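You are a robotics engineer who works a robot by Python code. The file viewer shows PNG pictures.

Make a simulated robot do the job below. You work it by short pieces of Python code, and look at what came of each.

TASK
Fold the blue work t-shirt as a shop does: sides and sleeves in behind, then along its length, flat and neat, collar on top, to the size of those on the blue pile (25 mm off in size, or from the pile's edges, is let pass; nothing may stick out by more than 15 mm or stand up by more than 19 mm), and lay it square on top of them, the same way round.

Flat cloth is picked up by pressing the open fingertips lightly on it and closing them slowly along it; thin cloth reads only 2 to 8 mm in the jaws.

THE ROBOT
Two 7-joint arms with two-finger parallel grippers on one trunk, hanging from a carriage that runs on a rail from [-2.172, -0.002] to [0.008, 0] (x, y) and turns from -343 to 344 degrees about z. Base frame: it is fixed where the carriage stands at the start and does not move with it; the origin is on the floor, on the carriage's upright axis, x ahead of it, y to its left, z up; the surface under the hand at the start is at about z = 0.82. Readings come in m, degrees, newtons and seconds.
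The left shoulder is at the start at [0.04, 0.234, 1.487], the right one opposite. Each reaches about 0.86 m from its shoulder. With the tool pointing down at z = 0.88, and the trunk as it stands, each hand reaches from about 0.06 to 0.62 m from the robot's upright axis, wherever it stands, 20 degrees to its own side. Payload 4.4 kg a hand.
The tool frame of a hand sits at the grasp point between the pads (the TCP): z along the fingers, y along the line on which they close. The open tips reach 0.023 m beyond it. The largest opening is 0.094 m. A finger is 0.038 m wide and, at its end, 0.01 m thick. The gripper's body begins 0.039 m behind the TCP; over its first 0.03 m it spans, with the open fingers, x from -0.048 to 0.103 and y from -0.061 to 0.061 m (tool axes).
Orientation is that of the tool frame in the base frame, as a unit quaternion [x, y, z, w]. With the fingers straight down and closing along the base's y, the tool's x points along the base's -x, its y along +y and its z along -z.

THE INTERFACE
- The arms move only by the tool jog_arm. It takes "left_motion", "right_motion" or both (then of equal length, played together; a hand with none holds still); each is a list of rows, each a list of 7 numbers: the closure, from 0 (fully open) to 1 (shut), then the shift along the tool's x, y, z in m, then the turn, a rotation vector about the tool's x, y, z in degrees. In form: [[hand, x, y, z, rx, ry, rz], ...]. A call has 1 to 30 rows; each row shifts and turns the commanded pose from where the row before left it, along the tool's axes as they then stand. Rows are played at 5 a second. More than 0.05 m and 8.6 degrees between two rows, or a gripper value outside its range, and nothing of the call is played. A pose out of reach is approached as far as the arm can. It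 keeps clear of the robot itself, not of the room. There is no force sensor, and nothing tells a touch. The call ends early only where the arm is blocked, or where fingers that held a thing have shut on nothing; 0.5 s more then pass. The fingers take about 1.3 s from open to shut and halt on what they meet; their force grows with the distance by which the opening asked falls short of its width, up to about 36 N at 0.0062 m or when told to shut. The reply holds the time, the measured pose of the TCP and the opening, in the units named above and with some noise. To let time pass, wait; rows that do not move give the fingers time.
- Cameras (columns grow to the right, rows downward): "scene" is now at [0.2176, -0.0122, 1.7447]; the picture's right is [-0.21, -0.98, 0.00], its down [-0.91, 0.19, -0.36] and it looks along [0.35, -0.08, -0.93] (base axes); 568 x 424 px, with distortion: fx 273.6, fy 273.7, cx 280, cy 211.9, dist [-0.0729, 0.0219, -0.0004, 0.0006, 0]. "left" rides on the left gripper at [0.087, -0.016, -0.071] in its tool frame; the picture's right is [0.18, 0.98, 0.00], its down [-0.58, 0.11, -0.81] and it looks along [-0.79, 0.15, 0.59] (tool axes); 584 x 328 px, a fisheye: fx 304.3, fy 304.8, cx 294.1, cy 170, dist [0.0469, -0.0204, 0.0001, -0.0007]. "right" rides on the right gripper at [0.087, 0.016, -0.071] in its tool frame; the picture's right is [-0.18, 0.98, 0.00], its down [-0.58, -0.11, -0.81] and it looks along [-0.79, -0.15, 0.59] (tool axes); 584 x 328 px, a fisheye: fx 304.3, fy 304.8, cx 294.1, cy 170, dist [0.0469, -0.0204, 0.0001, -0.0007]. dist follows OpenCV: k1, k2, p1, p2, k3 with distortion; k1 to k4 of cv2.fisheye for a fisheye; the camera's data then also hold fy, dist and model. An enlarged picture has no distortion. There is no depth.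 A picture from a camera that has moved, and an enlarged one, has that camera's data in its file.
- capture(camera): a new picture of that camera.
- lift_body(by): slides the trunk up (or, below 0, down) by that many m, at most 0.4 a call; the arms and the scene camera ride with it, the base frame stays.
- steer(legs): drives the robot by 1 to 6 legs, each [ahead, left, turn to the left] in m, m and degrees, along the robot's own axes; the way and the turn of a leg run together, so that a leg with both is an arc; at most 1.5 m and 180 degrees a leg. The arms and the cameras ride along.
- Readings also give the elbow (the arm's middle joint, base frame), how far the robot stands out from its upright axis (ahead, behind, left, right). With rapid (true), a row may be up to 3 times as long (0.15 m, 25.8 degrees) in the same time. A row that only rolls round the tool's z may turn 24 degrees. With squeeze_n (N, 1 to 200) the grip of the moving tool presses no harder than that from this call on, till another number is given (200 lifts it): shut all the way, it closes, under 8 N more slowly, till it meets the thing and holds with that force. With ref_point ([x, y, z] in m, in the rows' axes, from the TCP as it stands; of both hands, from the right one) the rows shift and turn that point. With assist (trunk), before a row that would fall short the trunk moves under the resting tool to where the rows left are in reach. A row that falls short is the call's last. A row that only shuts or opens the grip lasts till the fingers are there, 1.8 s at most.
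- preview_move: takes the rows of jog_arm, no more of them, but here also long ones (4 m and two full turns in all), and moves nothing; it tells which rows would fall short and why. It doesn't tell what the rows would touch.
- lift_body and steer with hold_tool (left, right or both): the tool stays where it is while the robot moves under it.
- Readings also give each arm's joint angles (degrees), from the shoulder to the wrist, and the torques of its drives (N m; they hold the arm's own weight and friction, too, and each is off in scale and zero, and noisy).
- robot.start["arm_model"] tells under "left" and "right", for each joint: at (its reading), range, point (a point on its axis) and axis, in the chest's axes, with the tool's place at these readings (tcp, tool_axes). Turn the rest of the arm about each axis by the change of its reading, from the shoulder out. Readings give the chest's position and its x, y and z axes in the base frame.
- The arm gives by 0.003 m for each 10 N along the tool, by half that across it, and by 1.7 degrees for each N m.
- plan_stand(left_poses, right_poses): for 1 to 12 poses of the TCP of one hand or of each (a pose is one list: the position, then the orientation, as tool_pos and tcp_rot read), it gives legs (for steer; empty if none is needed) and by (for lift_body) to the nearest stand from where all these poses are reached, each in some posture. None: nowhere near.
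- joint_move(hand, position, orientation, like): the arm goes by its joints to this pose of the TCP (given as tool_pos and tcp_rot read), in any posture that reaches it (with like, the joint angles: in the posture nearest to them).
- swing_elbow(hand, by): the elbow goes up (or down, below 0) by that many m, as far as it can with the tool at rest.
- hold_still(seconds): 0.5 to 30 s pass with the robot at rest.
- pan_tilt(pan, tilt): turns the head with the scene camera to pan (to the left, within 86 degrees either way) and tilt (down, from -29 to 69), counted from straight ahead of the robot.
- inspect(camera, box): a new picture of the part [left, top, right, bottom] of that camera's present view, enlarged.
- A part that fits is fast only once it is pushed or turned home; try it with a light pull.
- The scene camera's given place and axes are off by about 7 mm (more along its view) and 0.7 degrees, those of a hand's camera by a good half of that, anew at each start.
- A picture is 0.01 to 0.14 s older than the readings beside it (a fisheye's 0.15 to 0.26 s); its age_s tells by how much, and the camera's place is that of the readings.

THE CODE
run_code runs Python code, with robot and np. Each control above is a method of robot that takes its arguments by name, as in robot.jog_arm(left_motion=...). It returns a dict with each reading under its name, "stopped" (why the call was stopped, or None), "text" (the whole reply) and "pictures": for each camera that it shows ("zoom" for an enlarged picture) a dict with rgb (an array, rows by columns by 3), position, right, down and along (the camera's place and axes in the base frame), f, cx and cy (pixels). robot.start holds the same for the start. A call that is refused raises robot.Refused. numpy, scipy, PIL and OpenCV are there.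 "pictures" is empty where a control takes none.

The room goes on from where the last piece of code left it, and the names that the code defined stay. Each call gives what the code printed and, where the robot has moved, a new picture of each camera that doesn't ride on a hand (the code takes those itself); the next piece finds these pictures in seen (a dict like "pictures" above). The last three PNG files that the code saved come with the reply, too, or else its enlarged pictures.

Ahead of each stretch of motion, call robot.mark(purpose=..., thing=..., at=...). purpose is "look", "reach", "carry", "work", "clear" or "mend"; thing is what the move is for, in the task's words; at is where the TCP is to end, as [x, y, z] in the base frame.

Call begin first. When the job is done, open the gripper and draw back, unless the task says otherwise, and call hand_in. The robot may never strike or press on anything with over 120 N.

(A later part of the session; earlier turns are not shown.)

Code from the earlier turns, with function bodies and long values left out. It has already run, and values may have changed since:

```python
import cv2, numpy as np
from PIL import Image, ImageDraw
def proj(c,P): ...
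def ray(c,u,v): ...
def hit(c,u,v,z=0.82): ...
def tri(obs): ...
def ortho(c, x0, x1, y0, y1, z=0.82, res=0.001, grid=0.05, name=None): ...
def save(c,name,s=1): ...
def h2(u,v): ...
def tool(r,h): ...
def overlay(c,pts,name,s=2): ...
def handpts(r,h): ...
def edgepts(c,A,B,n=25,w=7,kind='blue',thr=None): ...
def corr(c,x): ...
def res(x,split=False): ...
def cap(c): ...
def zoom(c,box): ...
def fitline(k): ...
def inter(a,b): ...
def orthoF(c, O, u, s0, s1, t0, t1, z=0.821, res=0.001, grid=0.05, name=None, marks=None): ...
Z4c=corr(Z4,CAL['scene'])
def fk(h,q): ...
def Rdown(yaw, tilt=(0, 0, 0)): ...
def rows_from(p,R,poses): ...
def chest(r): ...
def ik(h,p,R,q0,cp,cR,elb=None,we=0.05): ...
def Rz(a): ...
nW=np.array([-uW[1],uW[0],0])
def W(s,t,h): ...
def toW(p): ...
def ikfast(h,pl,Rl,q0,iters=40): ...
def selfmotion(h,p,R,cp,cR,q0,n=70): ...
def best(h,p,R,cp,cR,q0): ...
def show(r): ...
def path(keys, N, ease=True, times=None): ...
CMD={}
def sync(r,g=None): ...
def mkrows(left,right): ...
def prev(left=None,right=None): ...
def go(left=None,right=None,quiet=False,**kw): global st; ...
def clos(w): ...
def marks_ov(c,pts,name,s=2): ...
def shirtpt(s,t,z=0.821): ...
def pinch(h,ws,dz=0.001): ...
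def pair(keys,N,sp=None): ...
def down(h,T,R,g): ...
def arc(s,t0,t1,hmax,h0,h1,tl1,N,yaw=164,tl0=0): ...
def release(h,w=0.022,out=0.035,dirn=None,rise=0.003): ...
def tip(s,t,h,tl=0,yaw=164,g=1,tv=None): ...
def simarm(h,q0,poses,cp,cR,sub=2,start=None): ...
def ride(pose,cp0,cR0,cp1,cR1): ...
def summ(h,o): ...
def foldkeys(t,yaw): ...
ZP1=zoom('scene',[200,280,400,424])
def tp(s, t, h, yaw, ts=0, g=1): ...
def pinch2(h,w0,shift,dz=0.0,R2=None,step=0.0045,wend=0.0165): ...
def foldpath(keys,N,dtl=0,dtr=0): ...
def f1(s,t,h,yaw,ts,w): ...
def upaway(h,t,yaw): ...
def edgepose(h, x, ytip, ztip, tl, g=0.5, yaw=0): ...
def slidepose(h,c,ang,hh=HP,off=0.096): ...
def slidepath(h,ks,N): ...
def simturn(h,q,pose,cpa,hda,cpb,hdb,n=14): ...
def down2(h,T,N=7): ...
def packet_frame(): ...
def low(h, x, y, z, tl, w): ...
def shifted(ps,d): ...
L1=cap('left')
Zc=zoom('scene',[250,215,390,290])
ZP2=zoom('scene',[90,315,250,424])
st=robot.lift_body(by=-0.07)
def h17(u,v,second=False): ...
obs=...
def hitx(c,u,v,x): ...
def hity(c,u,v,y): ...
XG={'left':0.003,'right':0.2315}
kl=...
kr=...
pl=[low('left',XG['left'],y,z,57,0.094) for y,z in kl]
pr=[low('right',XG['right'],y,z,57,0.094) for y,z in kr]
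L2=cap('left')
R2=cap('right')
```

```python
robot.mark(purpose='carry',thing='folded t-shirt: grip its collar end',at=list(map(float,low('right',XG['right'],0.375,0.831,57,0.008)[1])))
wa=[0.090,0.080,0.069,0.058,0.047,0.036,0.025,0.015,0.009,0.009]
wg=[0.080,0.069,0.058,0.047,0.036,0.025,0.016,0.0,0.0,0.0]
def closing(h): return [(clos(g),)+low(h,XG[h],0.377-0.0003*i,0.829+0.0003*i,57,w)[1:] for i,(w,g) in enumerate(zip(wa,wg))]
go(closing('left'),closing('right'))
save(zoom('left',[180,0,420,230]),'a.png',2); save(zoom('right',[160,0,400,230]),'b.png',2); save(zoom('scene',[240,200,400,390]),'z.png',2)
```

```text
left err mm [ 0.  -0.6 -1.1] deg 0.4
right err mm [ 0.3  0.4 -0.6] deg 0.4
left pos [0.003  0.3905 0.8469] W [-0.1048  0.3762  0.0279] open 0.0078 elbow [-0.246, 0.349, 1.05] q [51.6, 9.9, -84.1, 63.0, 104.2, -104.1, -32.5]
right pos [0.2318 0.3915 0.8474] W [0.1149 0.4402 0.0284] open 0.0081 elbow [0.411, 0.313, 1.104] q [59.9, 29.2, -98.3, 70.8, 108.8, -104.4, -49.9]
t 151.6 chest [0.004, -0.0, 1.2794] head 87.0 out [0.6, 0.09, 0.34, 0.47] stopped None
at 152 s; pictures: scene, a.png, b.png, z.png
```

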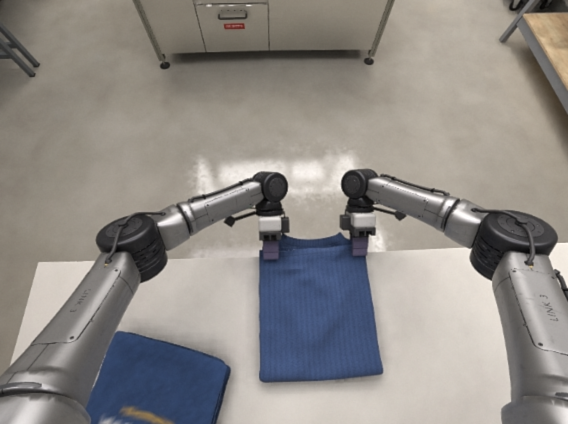

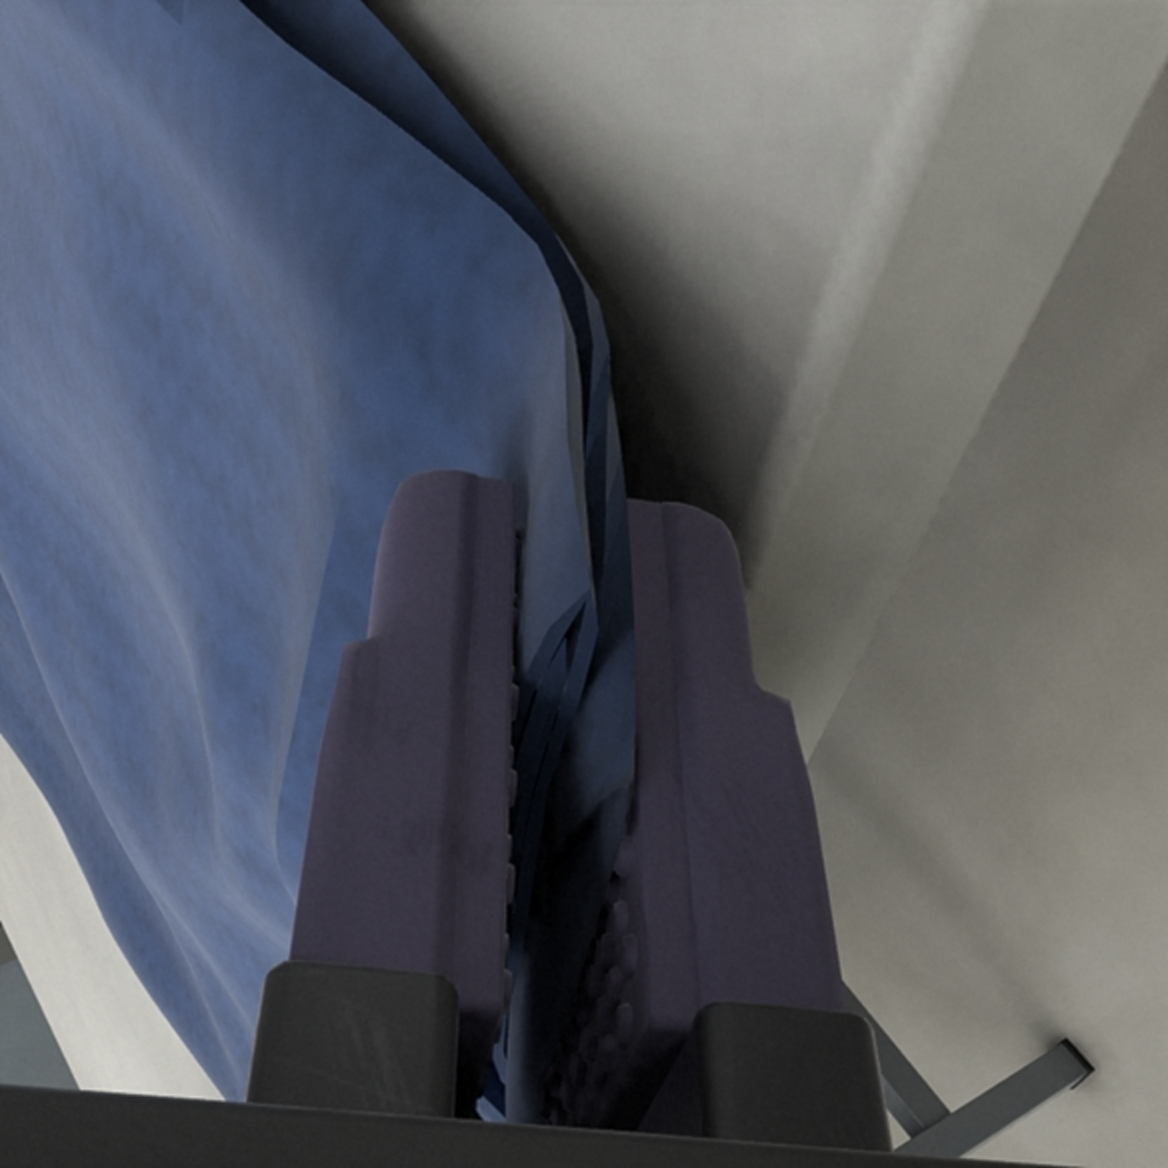

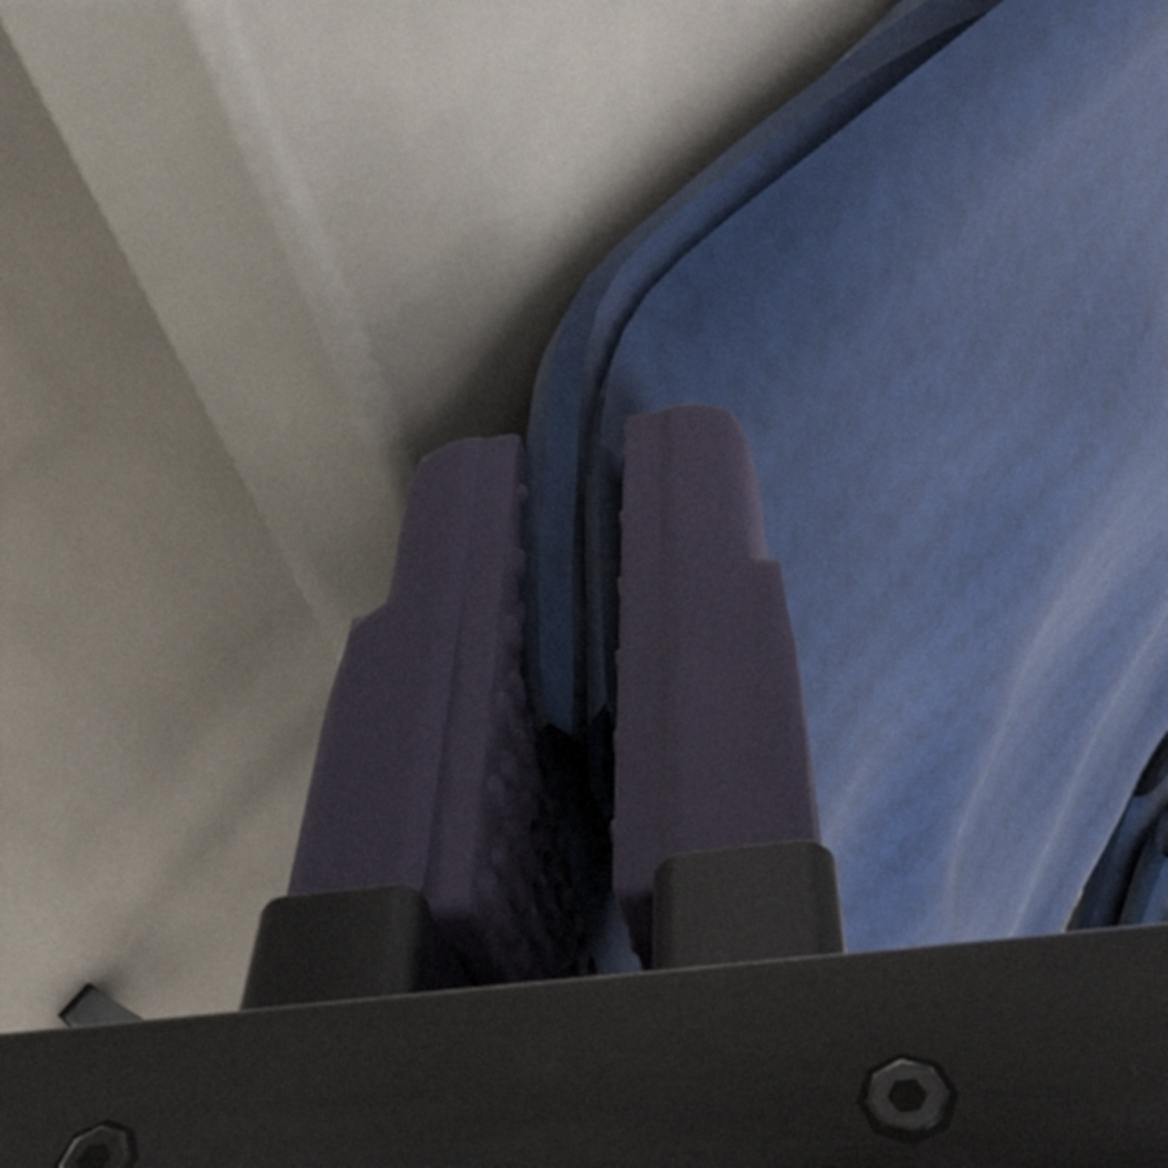

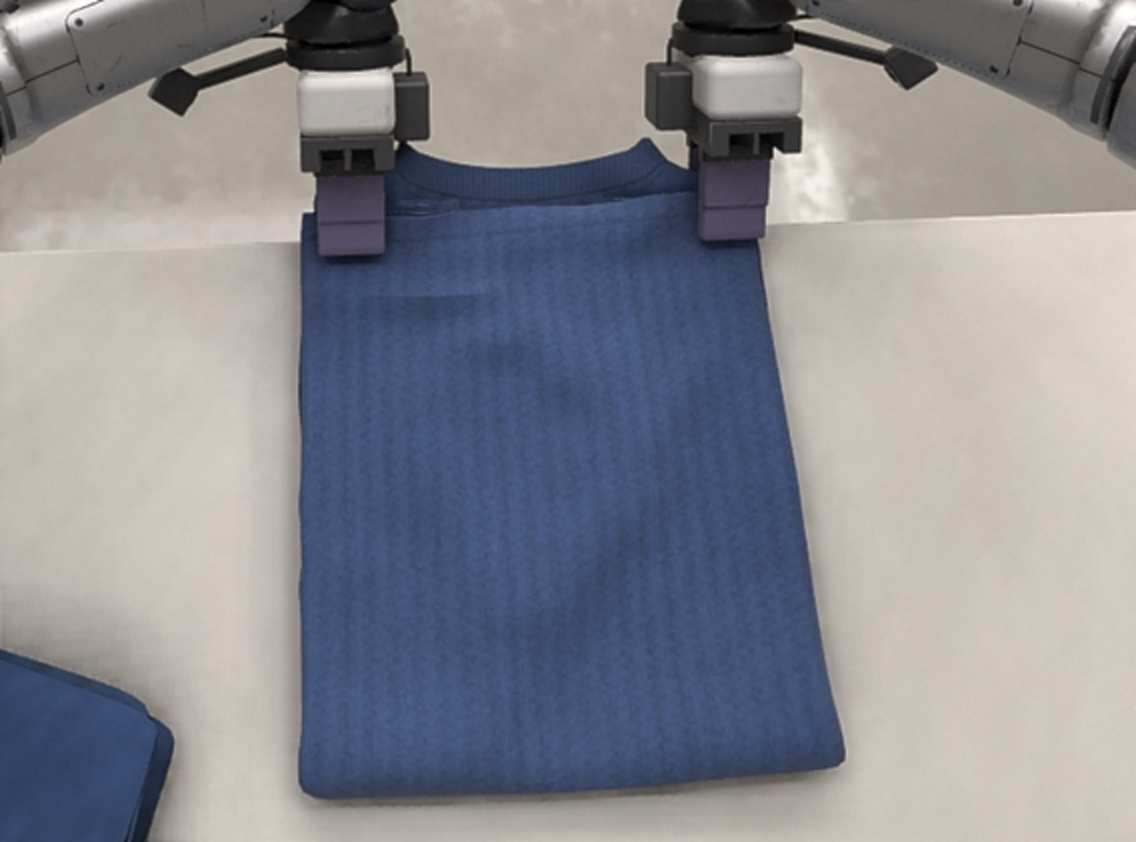

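```python
Zp=zoom('scene',[235,225,405,395]); orthoF(Zp,[0,0],[0,1],0.05,0.46,-0.29,0.07,z=0.832,name='a.png',res=0.0005,grid=0.02)
ZP3=zoom('scene',[75,315,245,424])
ims=[orthoF(c,[0,0],nW[:2],-0.29,0.14,0.09,0.45,z=0.868,res=0.0007,grid=0.02,name='t%d.png'%i) for i,c in enumerate((Z4c,ZP1,ZP2,ZP3))]
ims=[np.array(Image.open('t%d.png'%i)) for i in range(4)]
Image.fromarray(np.vstack([np.hstack(ims[:2]),np.hstack(ims[2:])])).save('o.png')
orthoF(Zp,[0,0],[0,1],0.05,0.46,-0.29,0.07,z=0.832,name='a.png',res=0.0005,grid=0.02); save(ZP2,'b.png',2)
```

```text
at 152 s; pictures: o.png, a.png, b.png
```

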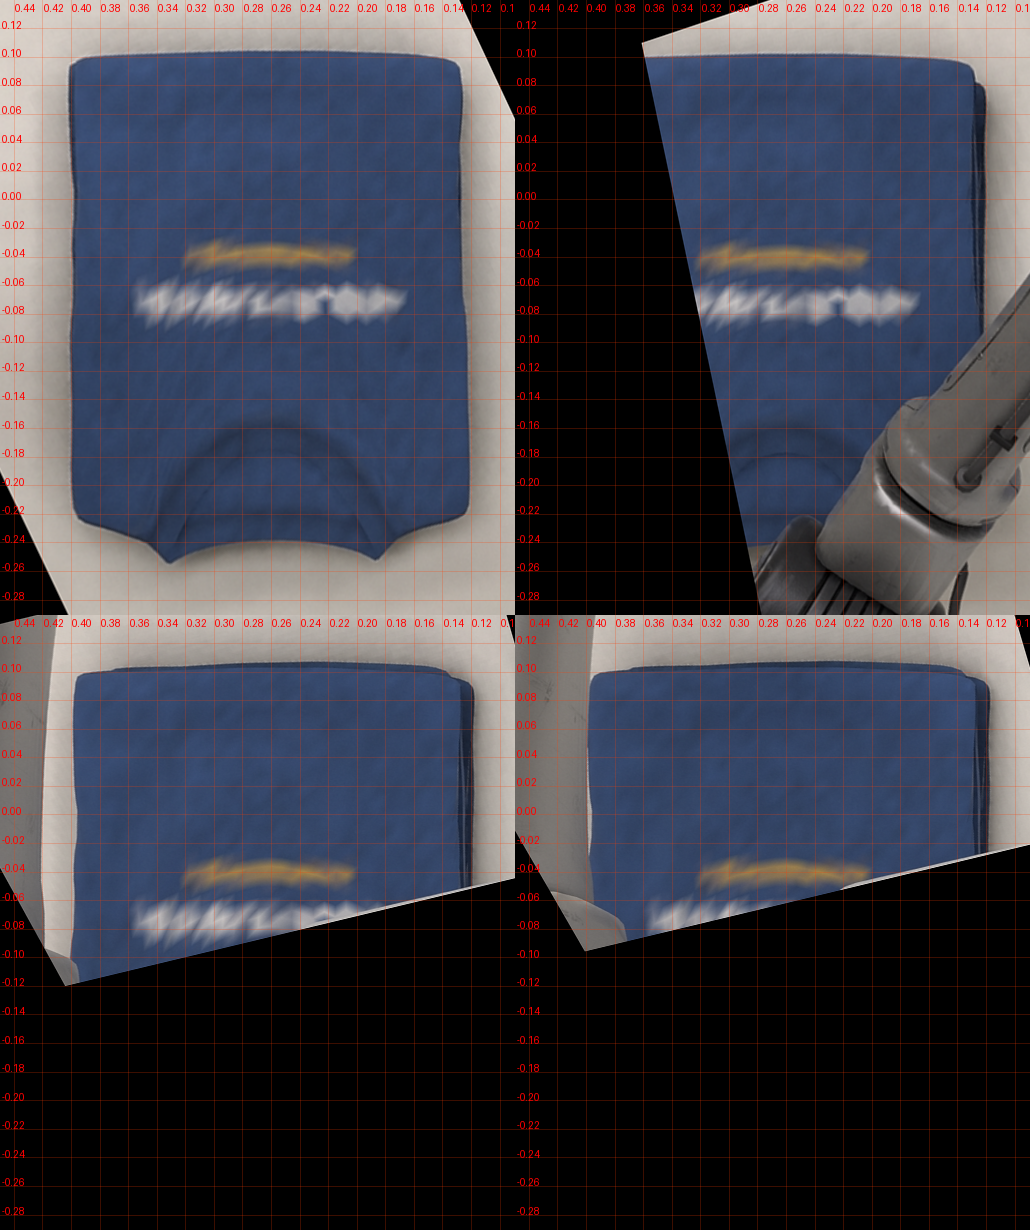

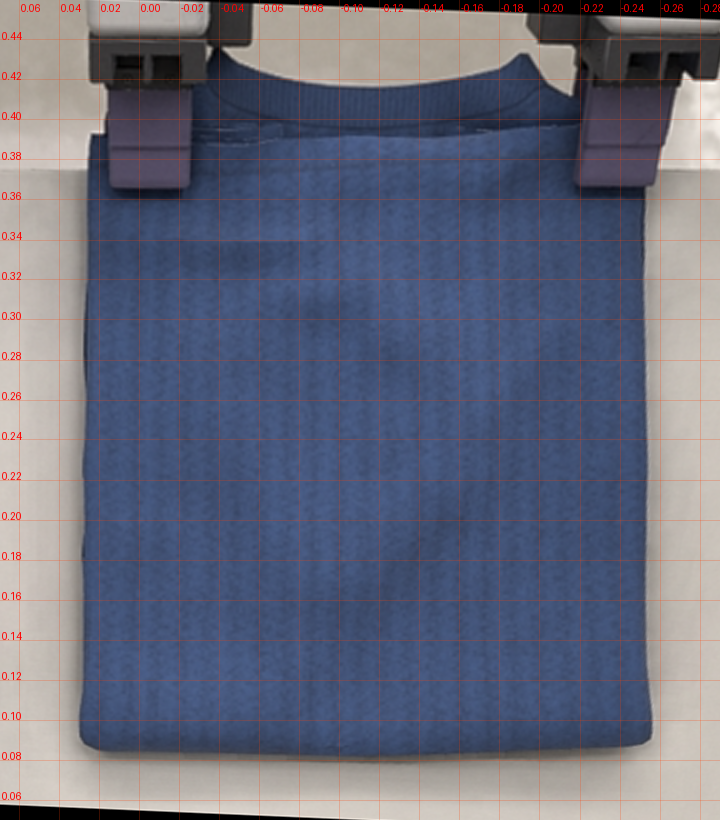

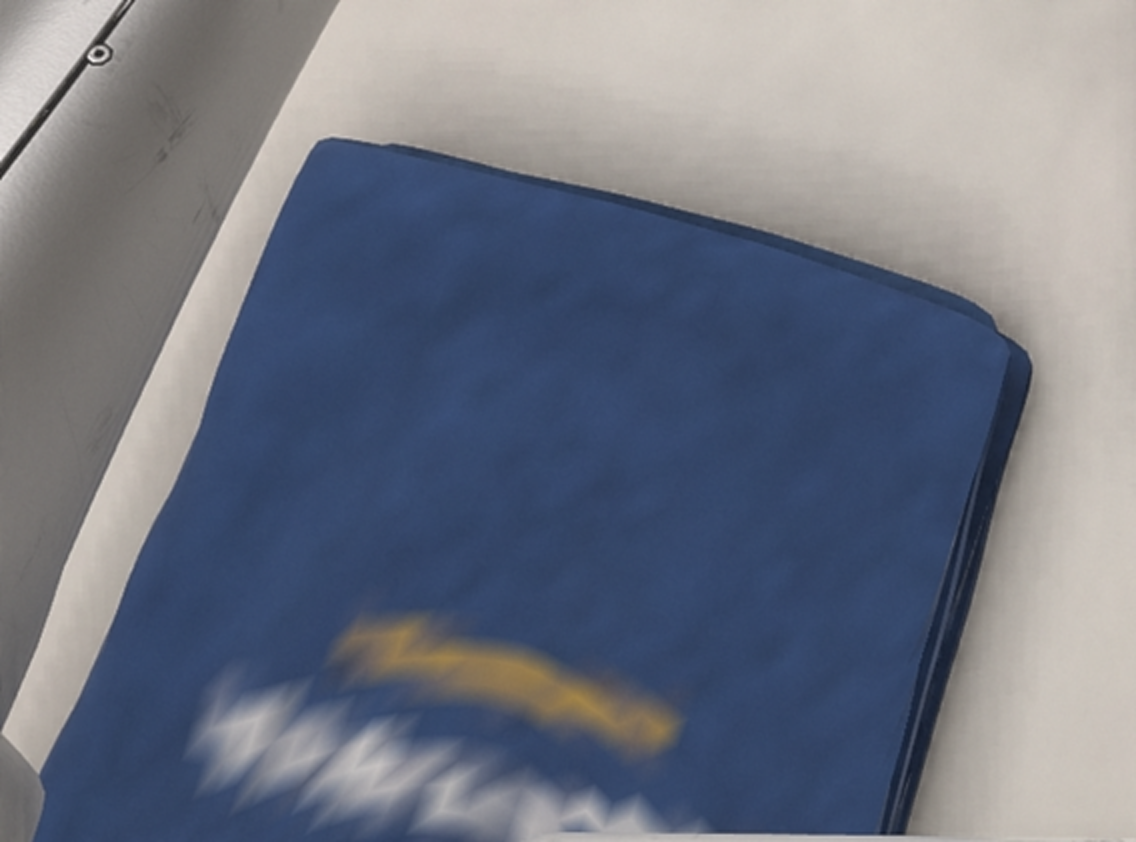

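```python
SEP=0.2288; SC=-0.260; ZP=0.872
def gp(h,c,ang,z,tl):
    # fingertips' midpoint c, facing angle ang, fingers pointing forward by tl
    a=np.radians(ang); f=np.array([np.cos(a),np.sin(a),0]); rt=np.array([f[1],-f[0],0]); sg=1 if h=='left' else -1
    R=Rdown(ang+90*sg,rt*tl); return (1,np.r_[c[:2],z]-rt*sg*SEP/2-R[:,2]*0.023,R)
def lp(h,t,hh,tl,s=None): return gp(h,W(SC if s is None else s,t,0),74,ZP+hh,tl)
lay=[(0.135,0.285,0),(0.07,0.262,8),(0.0,0.225,18),(-0.05,0.185,27),(-0.10,0.125,36),(-0.145,0.068,42),(-0.172,0.032,45),(-0.180,0.022,45)]
cp,cR=chest(st); xg=(CMD['left'][1][0]+CMD['right'][1][0])/2
for zt,cx,hd in ((1.55,-0.30,74),(1.60,-0.30,74),(1.55,-0.40,70),(1.50,-0.40,70),(1.55,-0.45,60)):
  print('---',zt,cx,hd)
  for h in('left','right'):
    ps=path([CMD[h],gp(h,[xg,0.355],90,0.88,-42),gp(h,[xg,0.30],90,1.19-(zt-cp[2]),-15)],10)
    o=simarm(h,st[h+'_joint angles'],ps,cp,cR); print('G',summ(h,o))
    cp2=np.array([cx,0,zt]); p2=ride(ps[-1],cp,cR,cp2,Rz(hd))
    ps=path([p2]+[lp(h,*k) for k in lay],22)
    o=simarm(h,o[-1][0],ps,cp2,Rz(hd)); print('  lay',toW(p2[1]).round(2),summ(h,o),o[-1][2][3].round(2))
```

```text
--- 1.55 -0.3 74
G left err 0.000 elbow ymin 0.350 zmin 1.05 margins [111  34  58  26  60  12 141] end q [ 59  22 -89 118  74 -92   8]
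  lay [-0.31  0.22  0.39] left err 0.000 elbow ymin 0.074 zmin 1.18 margins [ 64  30   8   2  91   1 118] end q [  -2    7 -139   71  -34 -104   54] [-0.55  0.07  1.18]
G right err 0.000 elbow ymin 0.242 zmin 1.11 margins [103  53  49  16  56  12 124] end q [ 67  53 -97 128  77 -83 -17]
  lay [-0.08  0.23  0.39] right err 0.022 elbow ymin -0.098 zmin 1.19 margins [ 62  40  14   1  89   8 120] end q [  -4   17 -132   74  -45 -101   52] [ 0.01 -0.1   1.19]
--- 1.6 -0.3 74
G left err 0.000 elbow ymin 0.350 zmin 1.05 margins [115  34  55  31  60  12 142] end q [ 55  22 -92 113  69 -88   4]
  lay [-0.31  0.22  0.39] left err 0.000 elbow ymin 0.044 zmin 1.23 margins [ 60  26   8   9  96   9 112] end q [  -6    3 -139   54  -33  -95   60] [-0.53  0.04  1.23]
G right err 0.000 elbow ymin 0.241 zmin 1.11 margins [106  54  47  22  56  12 124] end q [  62   51 -100  122   72  -79  -19]
  lay [-0.08  0.23  0.39] right err 0.000 elbow ymin -0.103 zmin 1.23 margins [ 59  35  14   5  94  14 112] end q [  -7   12 -133   59  -42  -93   60] [-0.03 -0.1   1.23]
--- 1.55 -0.4 70
G left err 0.000 elbow ymin 0.350 zmin 1.05 margins [111  34  58  26  60  12 141] end q [ 59  22 -89 118  74 -92   8]
  lay [-0.38  0.2   0.39] left err 0.015 elbow ymin 0.067 zmin 1.18 margins [ 64  11   2  13  92   1 105] end q [  -2   -6 -138   62  -24 -103   53] [-0.56  0.07  1.18]
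G right err 0.000 elbow ymin 0.242 zmin 1.11 margins [103  53  49  16  56  12 124] end q [ 67  53 -97 128  77 -83 -17]
  lay [-0.15  0.19  0.39] right err 0.023 elbow ymin -0.167 zmin 1.24 margins [ 58  60  33   1  90  30 124] end q [  -8   37 -114   82  -64  -85   48] [ 0.   -0.17  1.24]
--- 1.5 -0.4 70
G left err 0.000 elbow ymin 0.350 zmin 1.05 margins [107  34  61  22  60  12 142] end q [ 63  22 -86 122  80 -95  12]
  lay [-0.38  0.2   0.39] left err 0.055 elbow ymin 0.063 zmin 1.12 margins [60  1  2  7 86  1 93] end q [  -6    3 -124   76  -41 -106   39] [-0.62  0.06  1.13]
G right err 0.000 elbow ymin 0.243 zmin 1.11 margins [ 99  54  49  12  56  12 124] end q [ 71  54 -94 132  83 -87 -15]
  lay [-0.15  0.19  0.39] right err 0.073 elbow ymin -0.215 zmin 1.23 margins [ 48  67  47   2  83  29 133] end q [ -18   44 -100   94  -72  -80   39] [ 0.03 -0.21  1.23]
--- 1.55 -0.45 60
G left err 0.000 elbow ymin 0.350 zmin 1.05 margins [111  34  58  26  60  12 141] end q [ 59  22 -89 118  74 -92   8]
  lay [-0.38  0.18  0.39] left err 0.000 elbow ymin 0.069 zmin 1.20 margins [ 68   4   1  17  92   1 101] end q [   2  -19 -146   52   -3 -103   63] [-0.52  0.07  1.2 ]
G right err 0.000 elbow ymin 0.242 zmin 1.11 margins [103  53  49  16  56  12 124] end q [ 67  53 -97 128  77 -83 -17]
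  lay [-0.15  0.13  0.39] right err 0.000 elbow ymin -0.211 zmin 1.27 margins [ 68  69  28   2  89  33 125] end q [   2   46 -119   86  -67  -74   47] [-0.01 -0.21  1.27]
at 152 s; pictures: none, as the robot has not moved
```

```python
P={h:path([CMD[h],gp(h,[xg,0.362],90,0.868,-48),gp(h,[xg,0.325],90,0.905,-30),gp(h,[xg,0.30],90,0.915,-16)],10) for h in('left','right')}
prev(P['left'],P['right'])
robot.mark(purpose='carry',thing='folded t-shirt: onto the blue pile',at=list(map(float,lp('right',-0.18,0.022,45)[1])))
go(P['left'],P['right'])
if st['left_opening']>0.006 and st['right_opening']>0.006:
    st=robot.lift_body(by=0.32); show(st); sync(st)
L2=cap('left'); R2=cap('right'); save(L2,'a.png',2); save(R2,'b.png',2); save(cap('scene'),'z.png',2)
```

```text
left_motion 10 max step 0.021 rot 6.4
right_motion 10 max step 0.021 rot 6.4
every row is in reach
left err mm [-0.8 -0.9 -0.2] deg 0.5
right err mm [-0.3  0.5 -0.7] deg 0.3
left pos [0.0021 0.3054 0.9369] W [-0.0822  0.2941  0.1179] open 0.0078 elbow [-0.325, 0.364, 1.093] q [58.7, 22.3, -89.8, 117.2, 74.9, -90.5, 7.2]
right pos [0.2314 0.3068 0.9364] W [0.1379 0.3587 0.1174] open 0.0081 elbow [0.529, 0.244, 1.174] q [66.3, 52.2, -97.8, 126.3, 77.8, -82.7, -17.4]
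t 154.2 chest [0.004, -0.0, 1.2795] head 87.0 out [0.43, 0.09, 0.4, 0.58] stopped None
left pos [0.0021 0.3056 1.2554] W [-0.0822  0.2943  0.4364] open 0.0078 elbow [-0.325, 0.365, 1.414] q [59.0, 22.3, -90.2, 117.0, 75.0, -90.0, 7.2]
right pos [0.231  0.3062 1.2561] W [0.1377 0.358  0.4371] open 0.0081 elbow [0.528, 0.246, 1.496] q [67.2, 52.1, -98.8, 126.4, 78.1, -82.2, -17.2]
t 158.8 chest [0.0039, 0.0, 1.5989] head 87.0 out [0.43, 0.09, 0.4, 0.58] stopped None
at 160 s; pictures: scene, a.png, b.png, z.png
```

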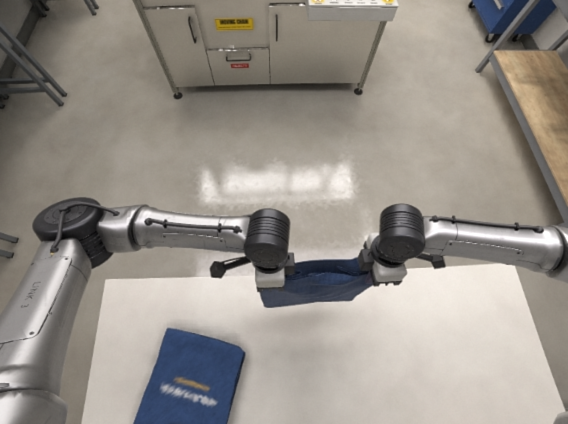

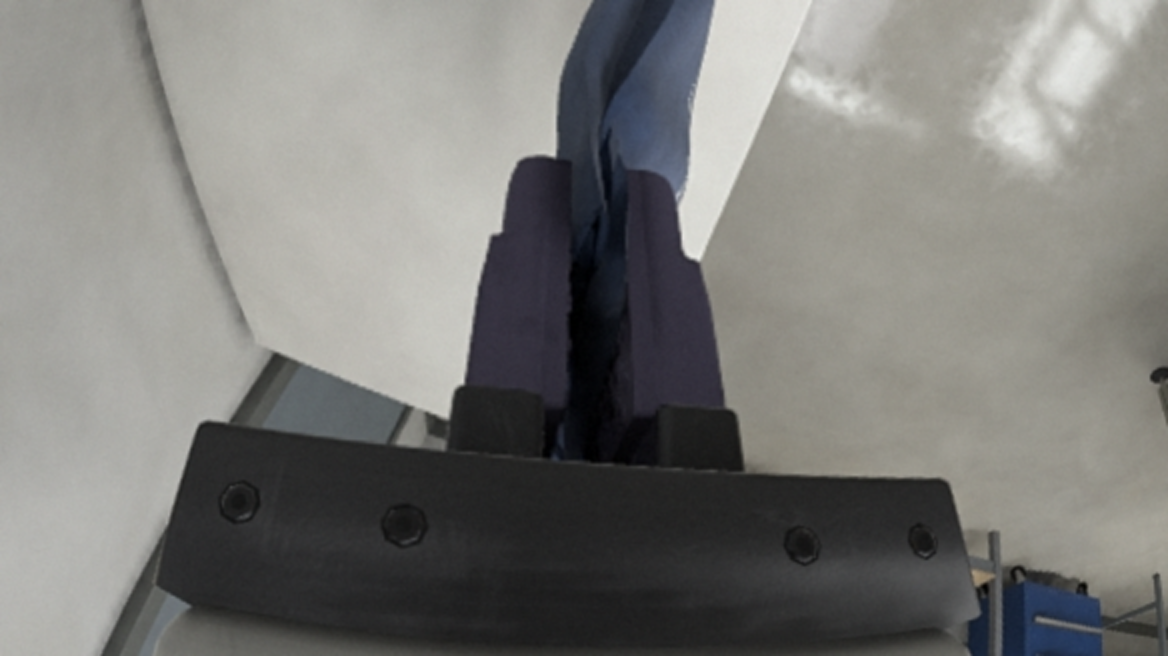

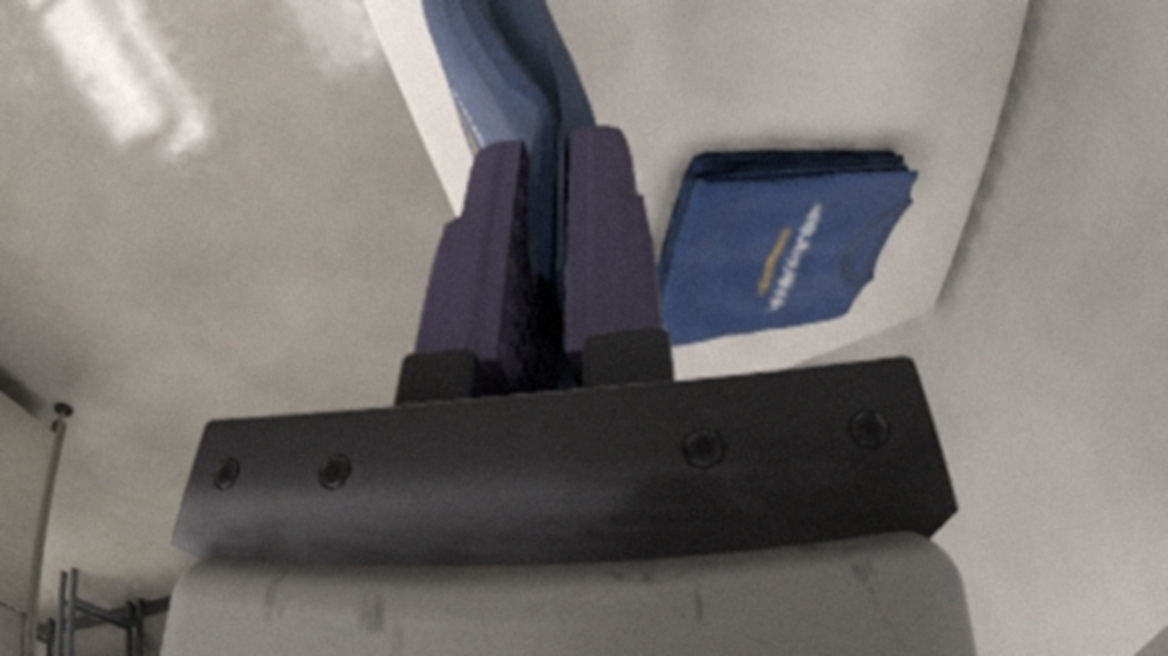

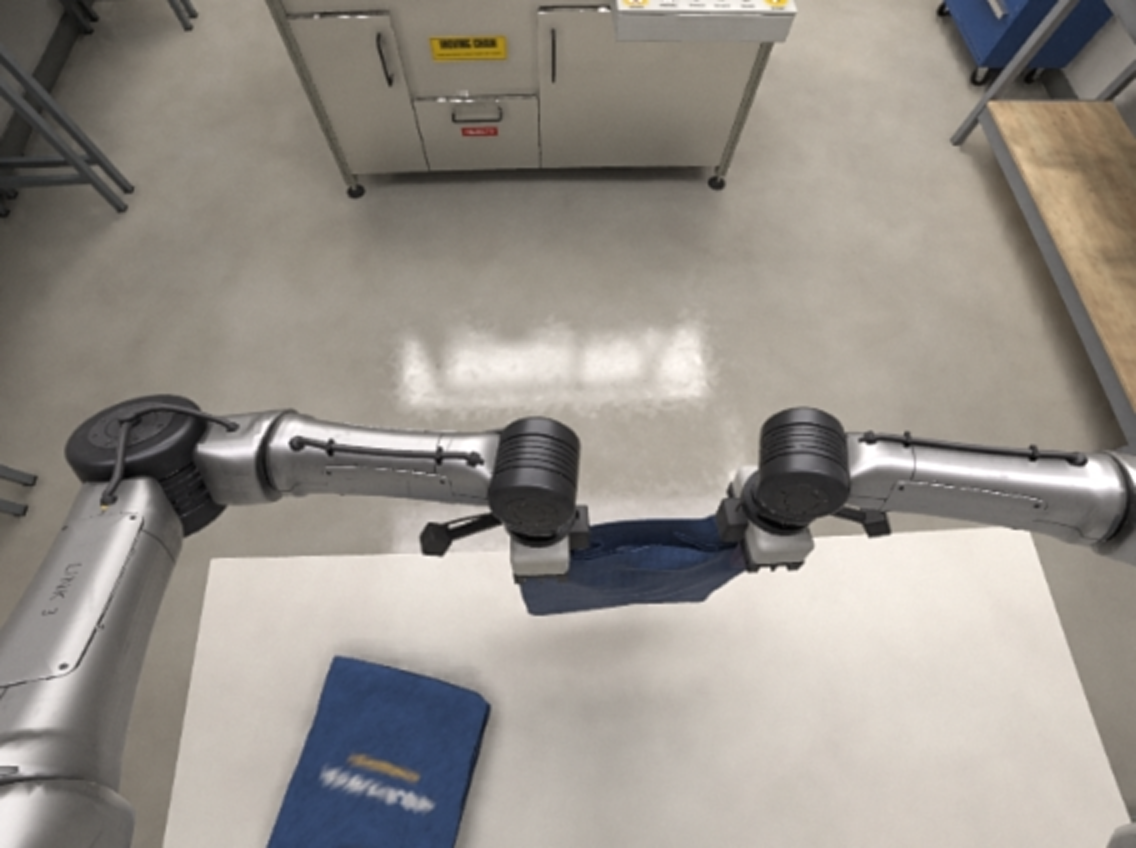

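```python
a=np.radians(87.0); d=-0.304
st=robot.steer(legs=[[float(d*np.cos(a)),float(-d*np.sin(a)),0],[0,0,-13]]); show(st); sync(st)
Zh=zoom('scene',[190,190,420,424]); save(Zh,'z.png',2)
cp,cR=chest(st)
lay1=[(0.16,0.32,-6),(0.135,0.28,0),(0.07,0.255,8),(0.0,0.225,18),(-0.045,0.19,26)]
lay2=[(-0.098,0.128,36),(-0.142,0.07,42),(-0.168,0.034,45),(-0.176,0.024,45)]
A={h:path([CMD[h]]+[lp(h,*k) for k in lay1+lay2],28) for h in('left','right')}; prev(A['left'],A['right'])
for h in A: print(summ(h,simarm(h,st[h+'_joint angles'],A[h],cp,cR)))
```

```text
left pos [-0.2348  0.298   1.2562] W [-0.3078  0.2217  0.4372] open 0.0078 elbow [-0.54, 0.429, 1.415] q [59.1, 22.3, -90.2, 117.2, 75.0, -90.1, 7.4]
right pos [-0.0116  0.2472  1.2566] W [-0.0793  0.2344  0.4376] open 0.0081 elbow [0.265, 0.122, 1.496] q [67.3, 52.2, -98.8, 126.5, 78.1, -82.2, -17.3]
t 162.6 chest [-0.3017, -0.0001, 1.5989] head 74.0 out [0.43, 0.09, 0.4, 0.58] stopped None
left_motion 28 max step 0.024 rot 3.1
right_motion 28 max step 0.025 rot 3.1
every row is in reach
left err 0.000 elbow ymin 0.051 zmin 1.22 margins [ 61  26   8  11  90   8 113] end q [  -5    3 -139   56  -32  -96   59]
right err 0.000 elbow ymin -0.096 zmin 1.23 margins [ 61  35  12   6  87  13 113] end q [  -5   12 -134   61  -41  -94   59]
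at 163 s; pictures: scene, z.png
```

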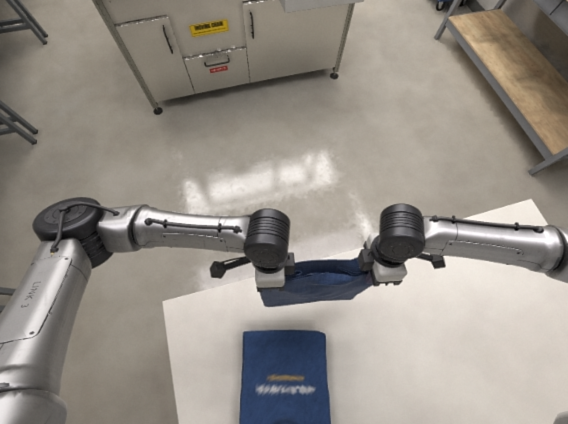

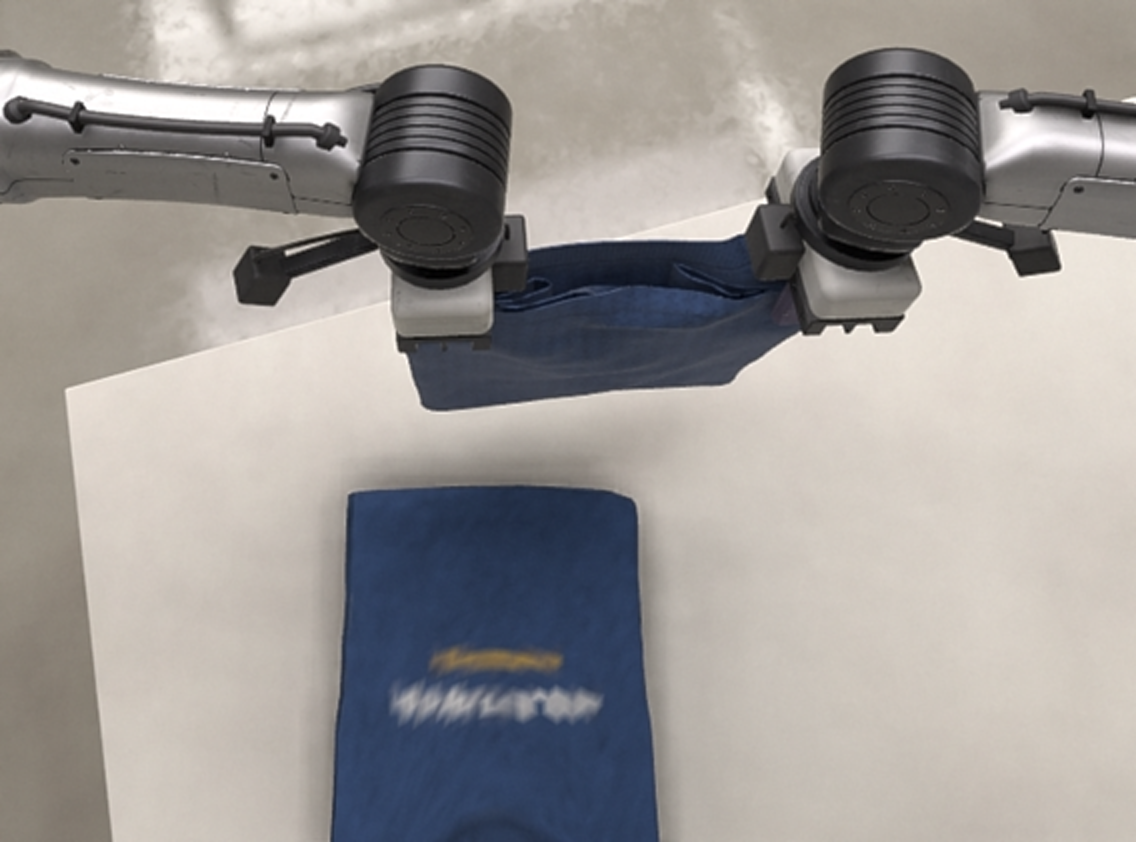

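```python
lay1=[(0.165,0.325,-6),(0.135,0.285,0),(0.07,0.272,9),(0.01,0.245,18),(-0.04,0.208,26)]
A={h:path([CMD[h]]+[lp(h,*k) for k in lay1],20) for h in('left','right')}; prev(A['left'],A['right'])
go(A['left'],A['right'])
Zh=zoom('scene',[200,280,380,424]); save(Zh,'z.png',2)
orthoF(Zh,[0,0],nW[:2],-0.1,0.18,0.07,0.46,z=0.88,res=0.0005,grid=0.02,name='o.png')
L2=cap('left'); R2=cap('right')
Image.fromarray(cv2.resize(np.vstack([L2['rgb'],R2['rgb']]),None,fx=1.7,fy=1.7,interpolation=cv2.INTER_CUBIC)).save('a.png')
```

```text
left_motion 20 max step 0.023 rot 2.7
right_motion 20 max step 0.023 rot 2.7
every row is in reach
left err mm [ 0.2  0.3 -0.2] deg 0.3
right err mm [ 0.1  0.4 -0.1] deg 0.2
left pos [-0.3735  0.0554  1.1005] W [-0.3743 -0.0497  0.2815] open 0.0074 elbow [-0.622, 0.221, 1.258] q [16.7, 24.9, -123.0, 123.1, -21.9, -105.7, 25.8]
right pos [-0.1537 -0.0076  1.1006] W [-0.1457 -0.0497  0.2816] open 0.0078 elbow [0.148, -0.032, 1.29] q [12.6, 37.5, -119.3, 126.8, -29.6, -98.0, 21.8]
t 168.5 chest [-0.3016, -0.0001, 1.599] head 74.0 out [0.27, 0.1, 0.44, 0.52] stopped None
at 169 s; pictures: scene, z.png, o.png, a.png
```

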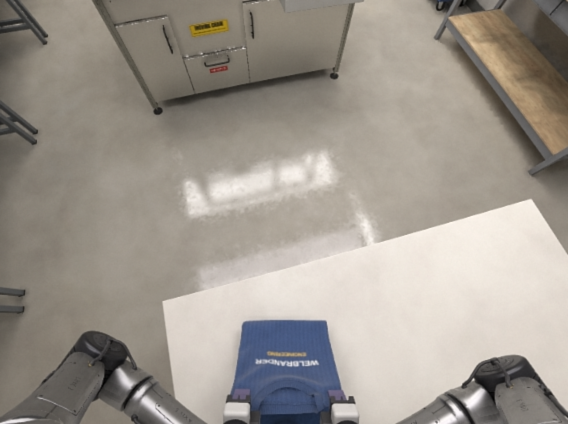

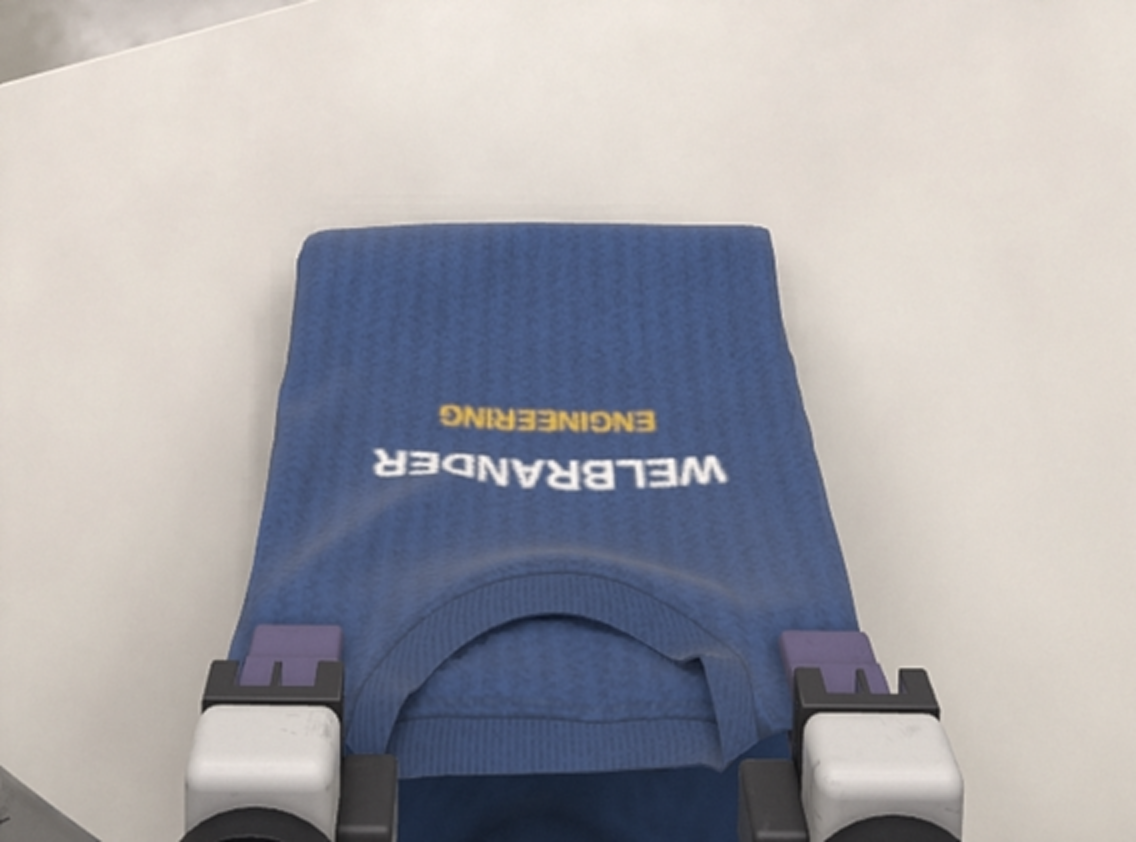

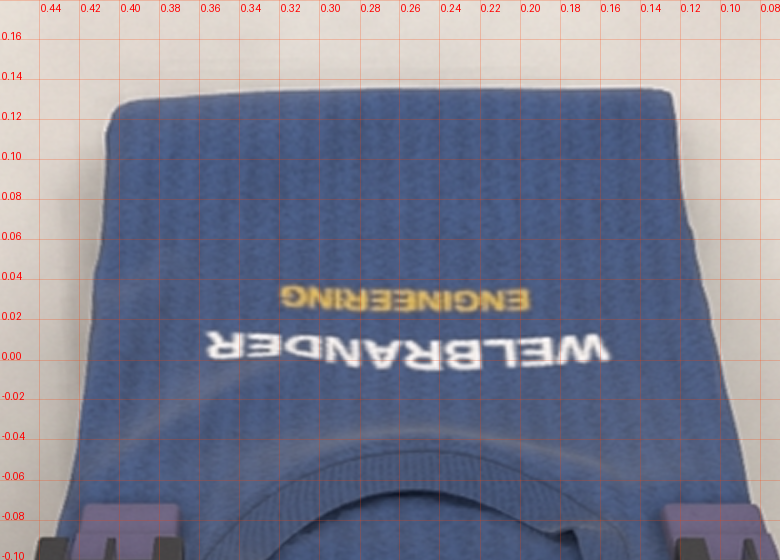

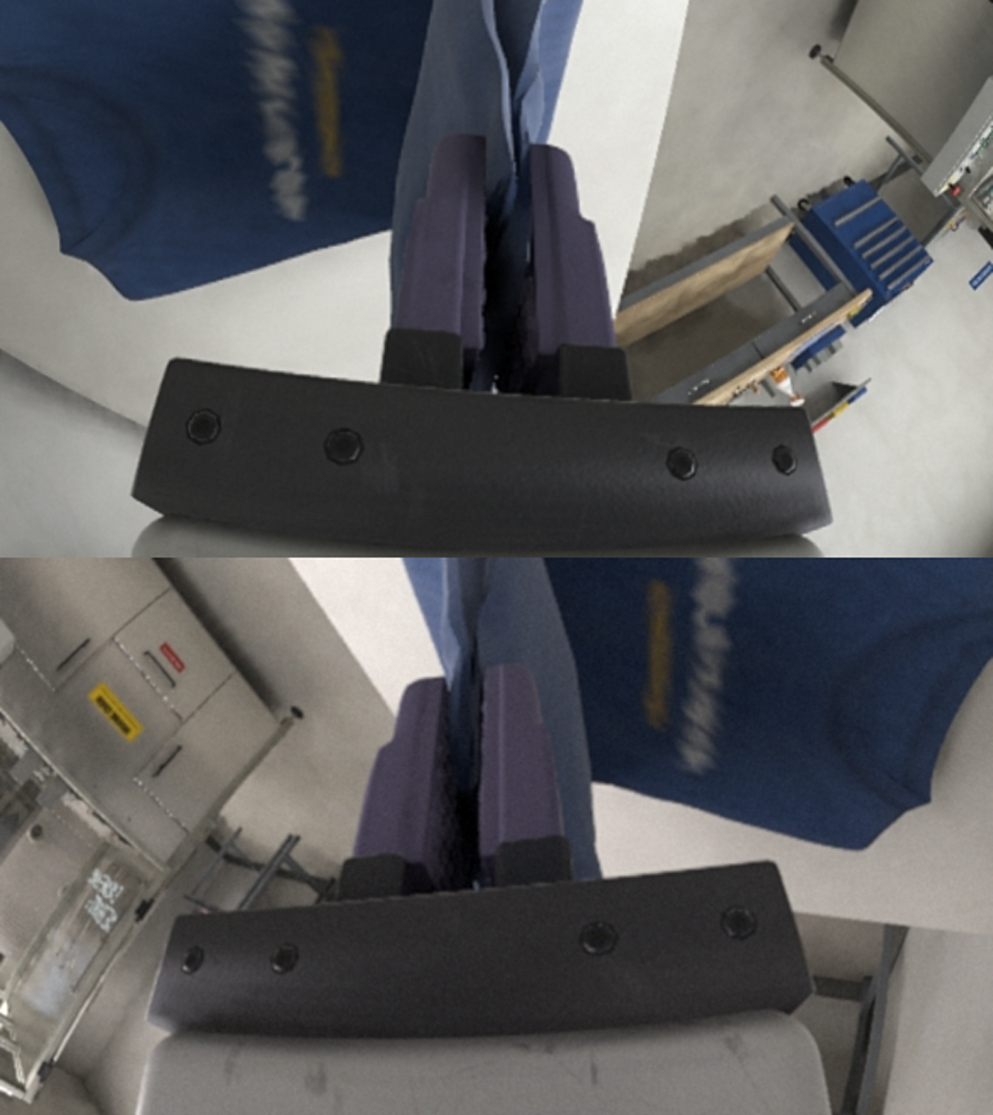

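```python
print(CMD)
c=cap('scene'); save(c,'s.png',2)
cl=cap('left'); save(cl,'l.png',2)
cr=cap('right'); save(cr,'r.png',2)
```

```text
{'left': (1.0, array([-0.3737,  0.0551,  1.1007]), array([[-0.9613,  0.2477,  0.1208],
       [ 0.2756,  0.864 ,  0.4214],
       [ 0.    ,  0.4384, -0.8988]])), 'right': (1.0, array([-0.1538, -0.008 ,  1.1007]), array([[ 0.9613, -0.2477,  0.1208],
       [-0.2756, -0.864 ,  0.4214],
       [-0.    , -0.4384, -0.8988]]))}
at 169 s; pictures: s.png, l.png, r.png
```

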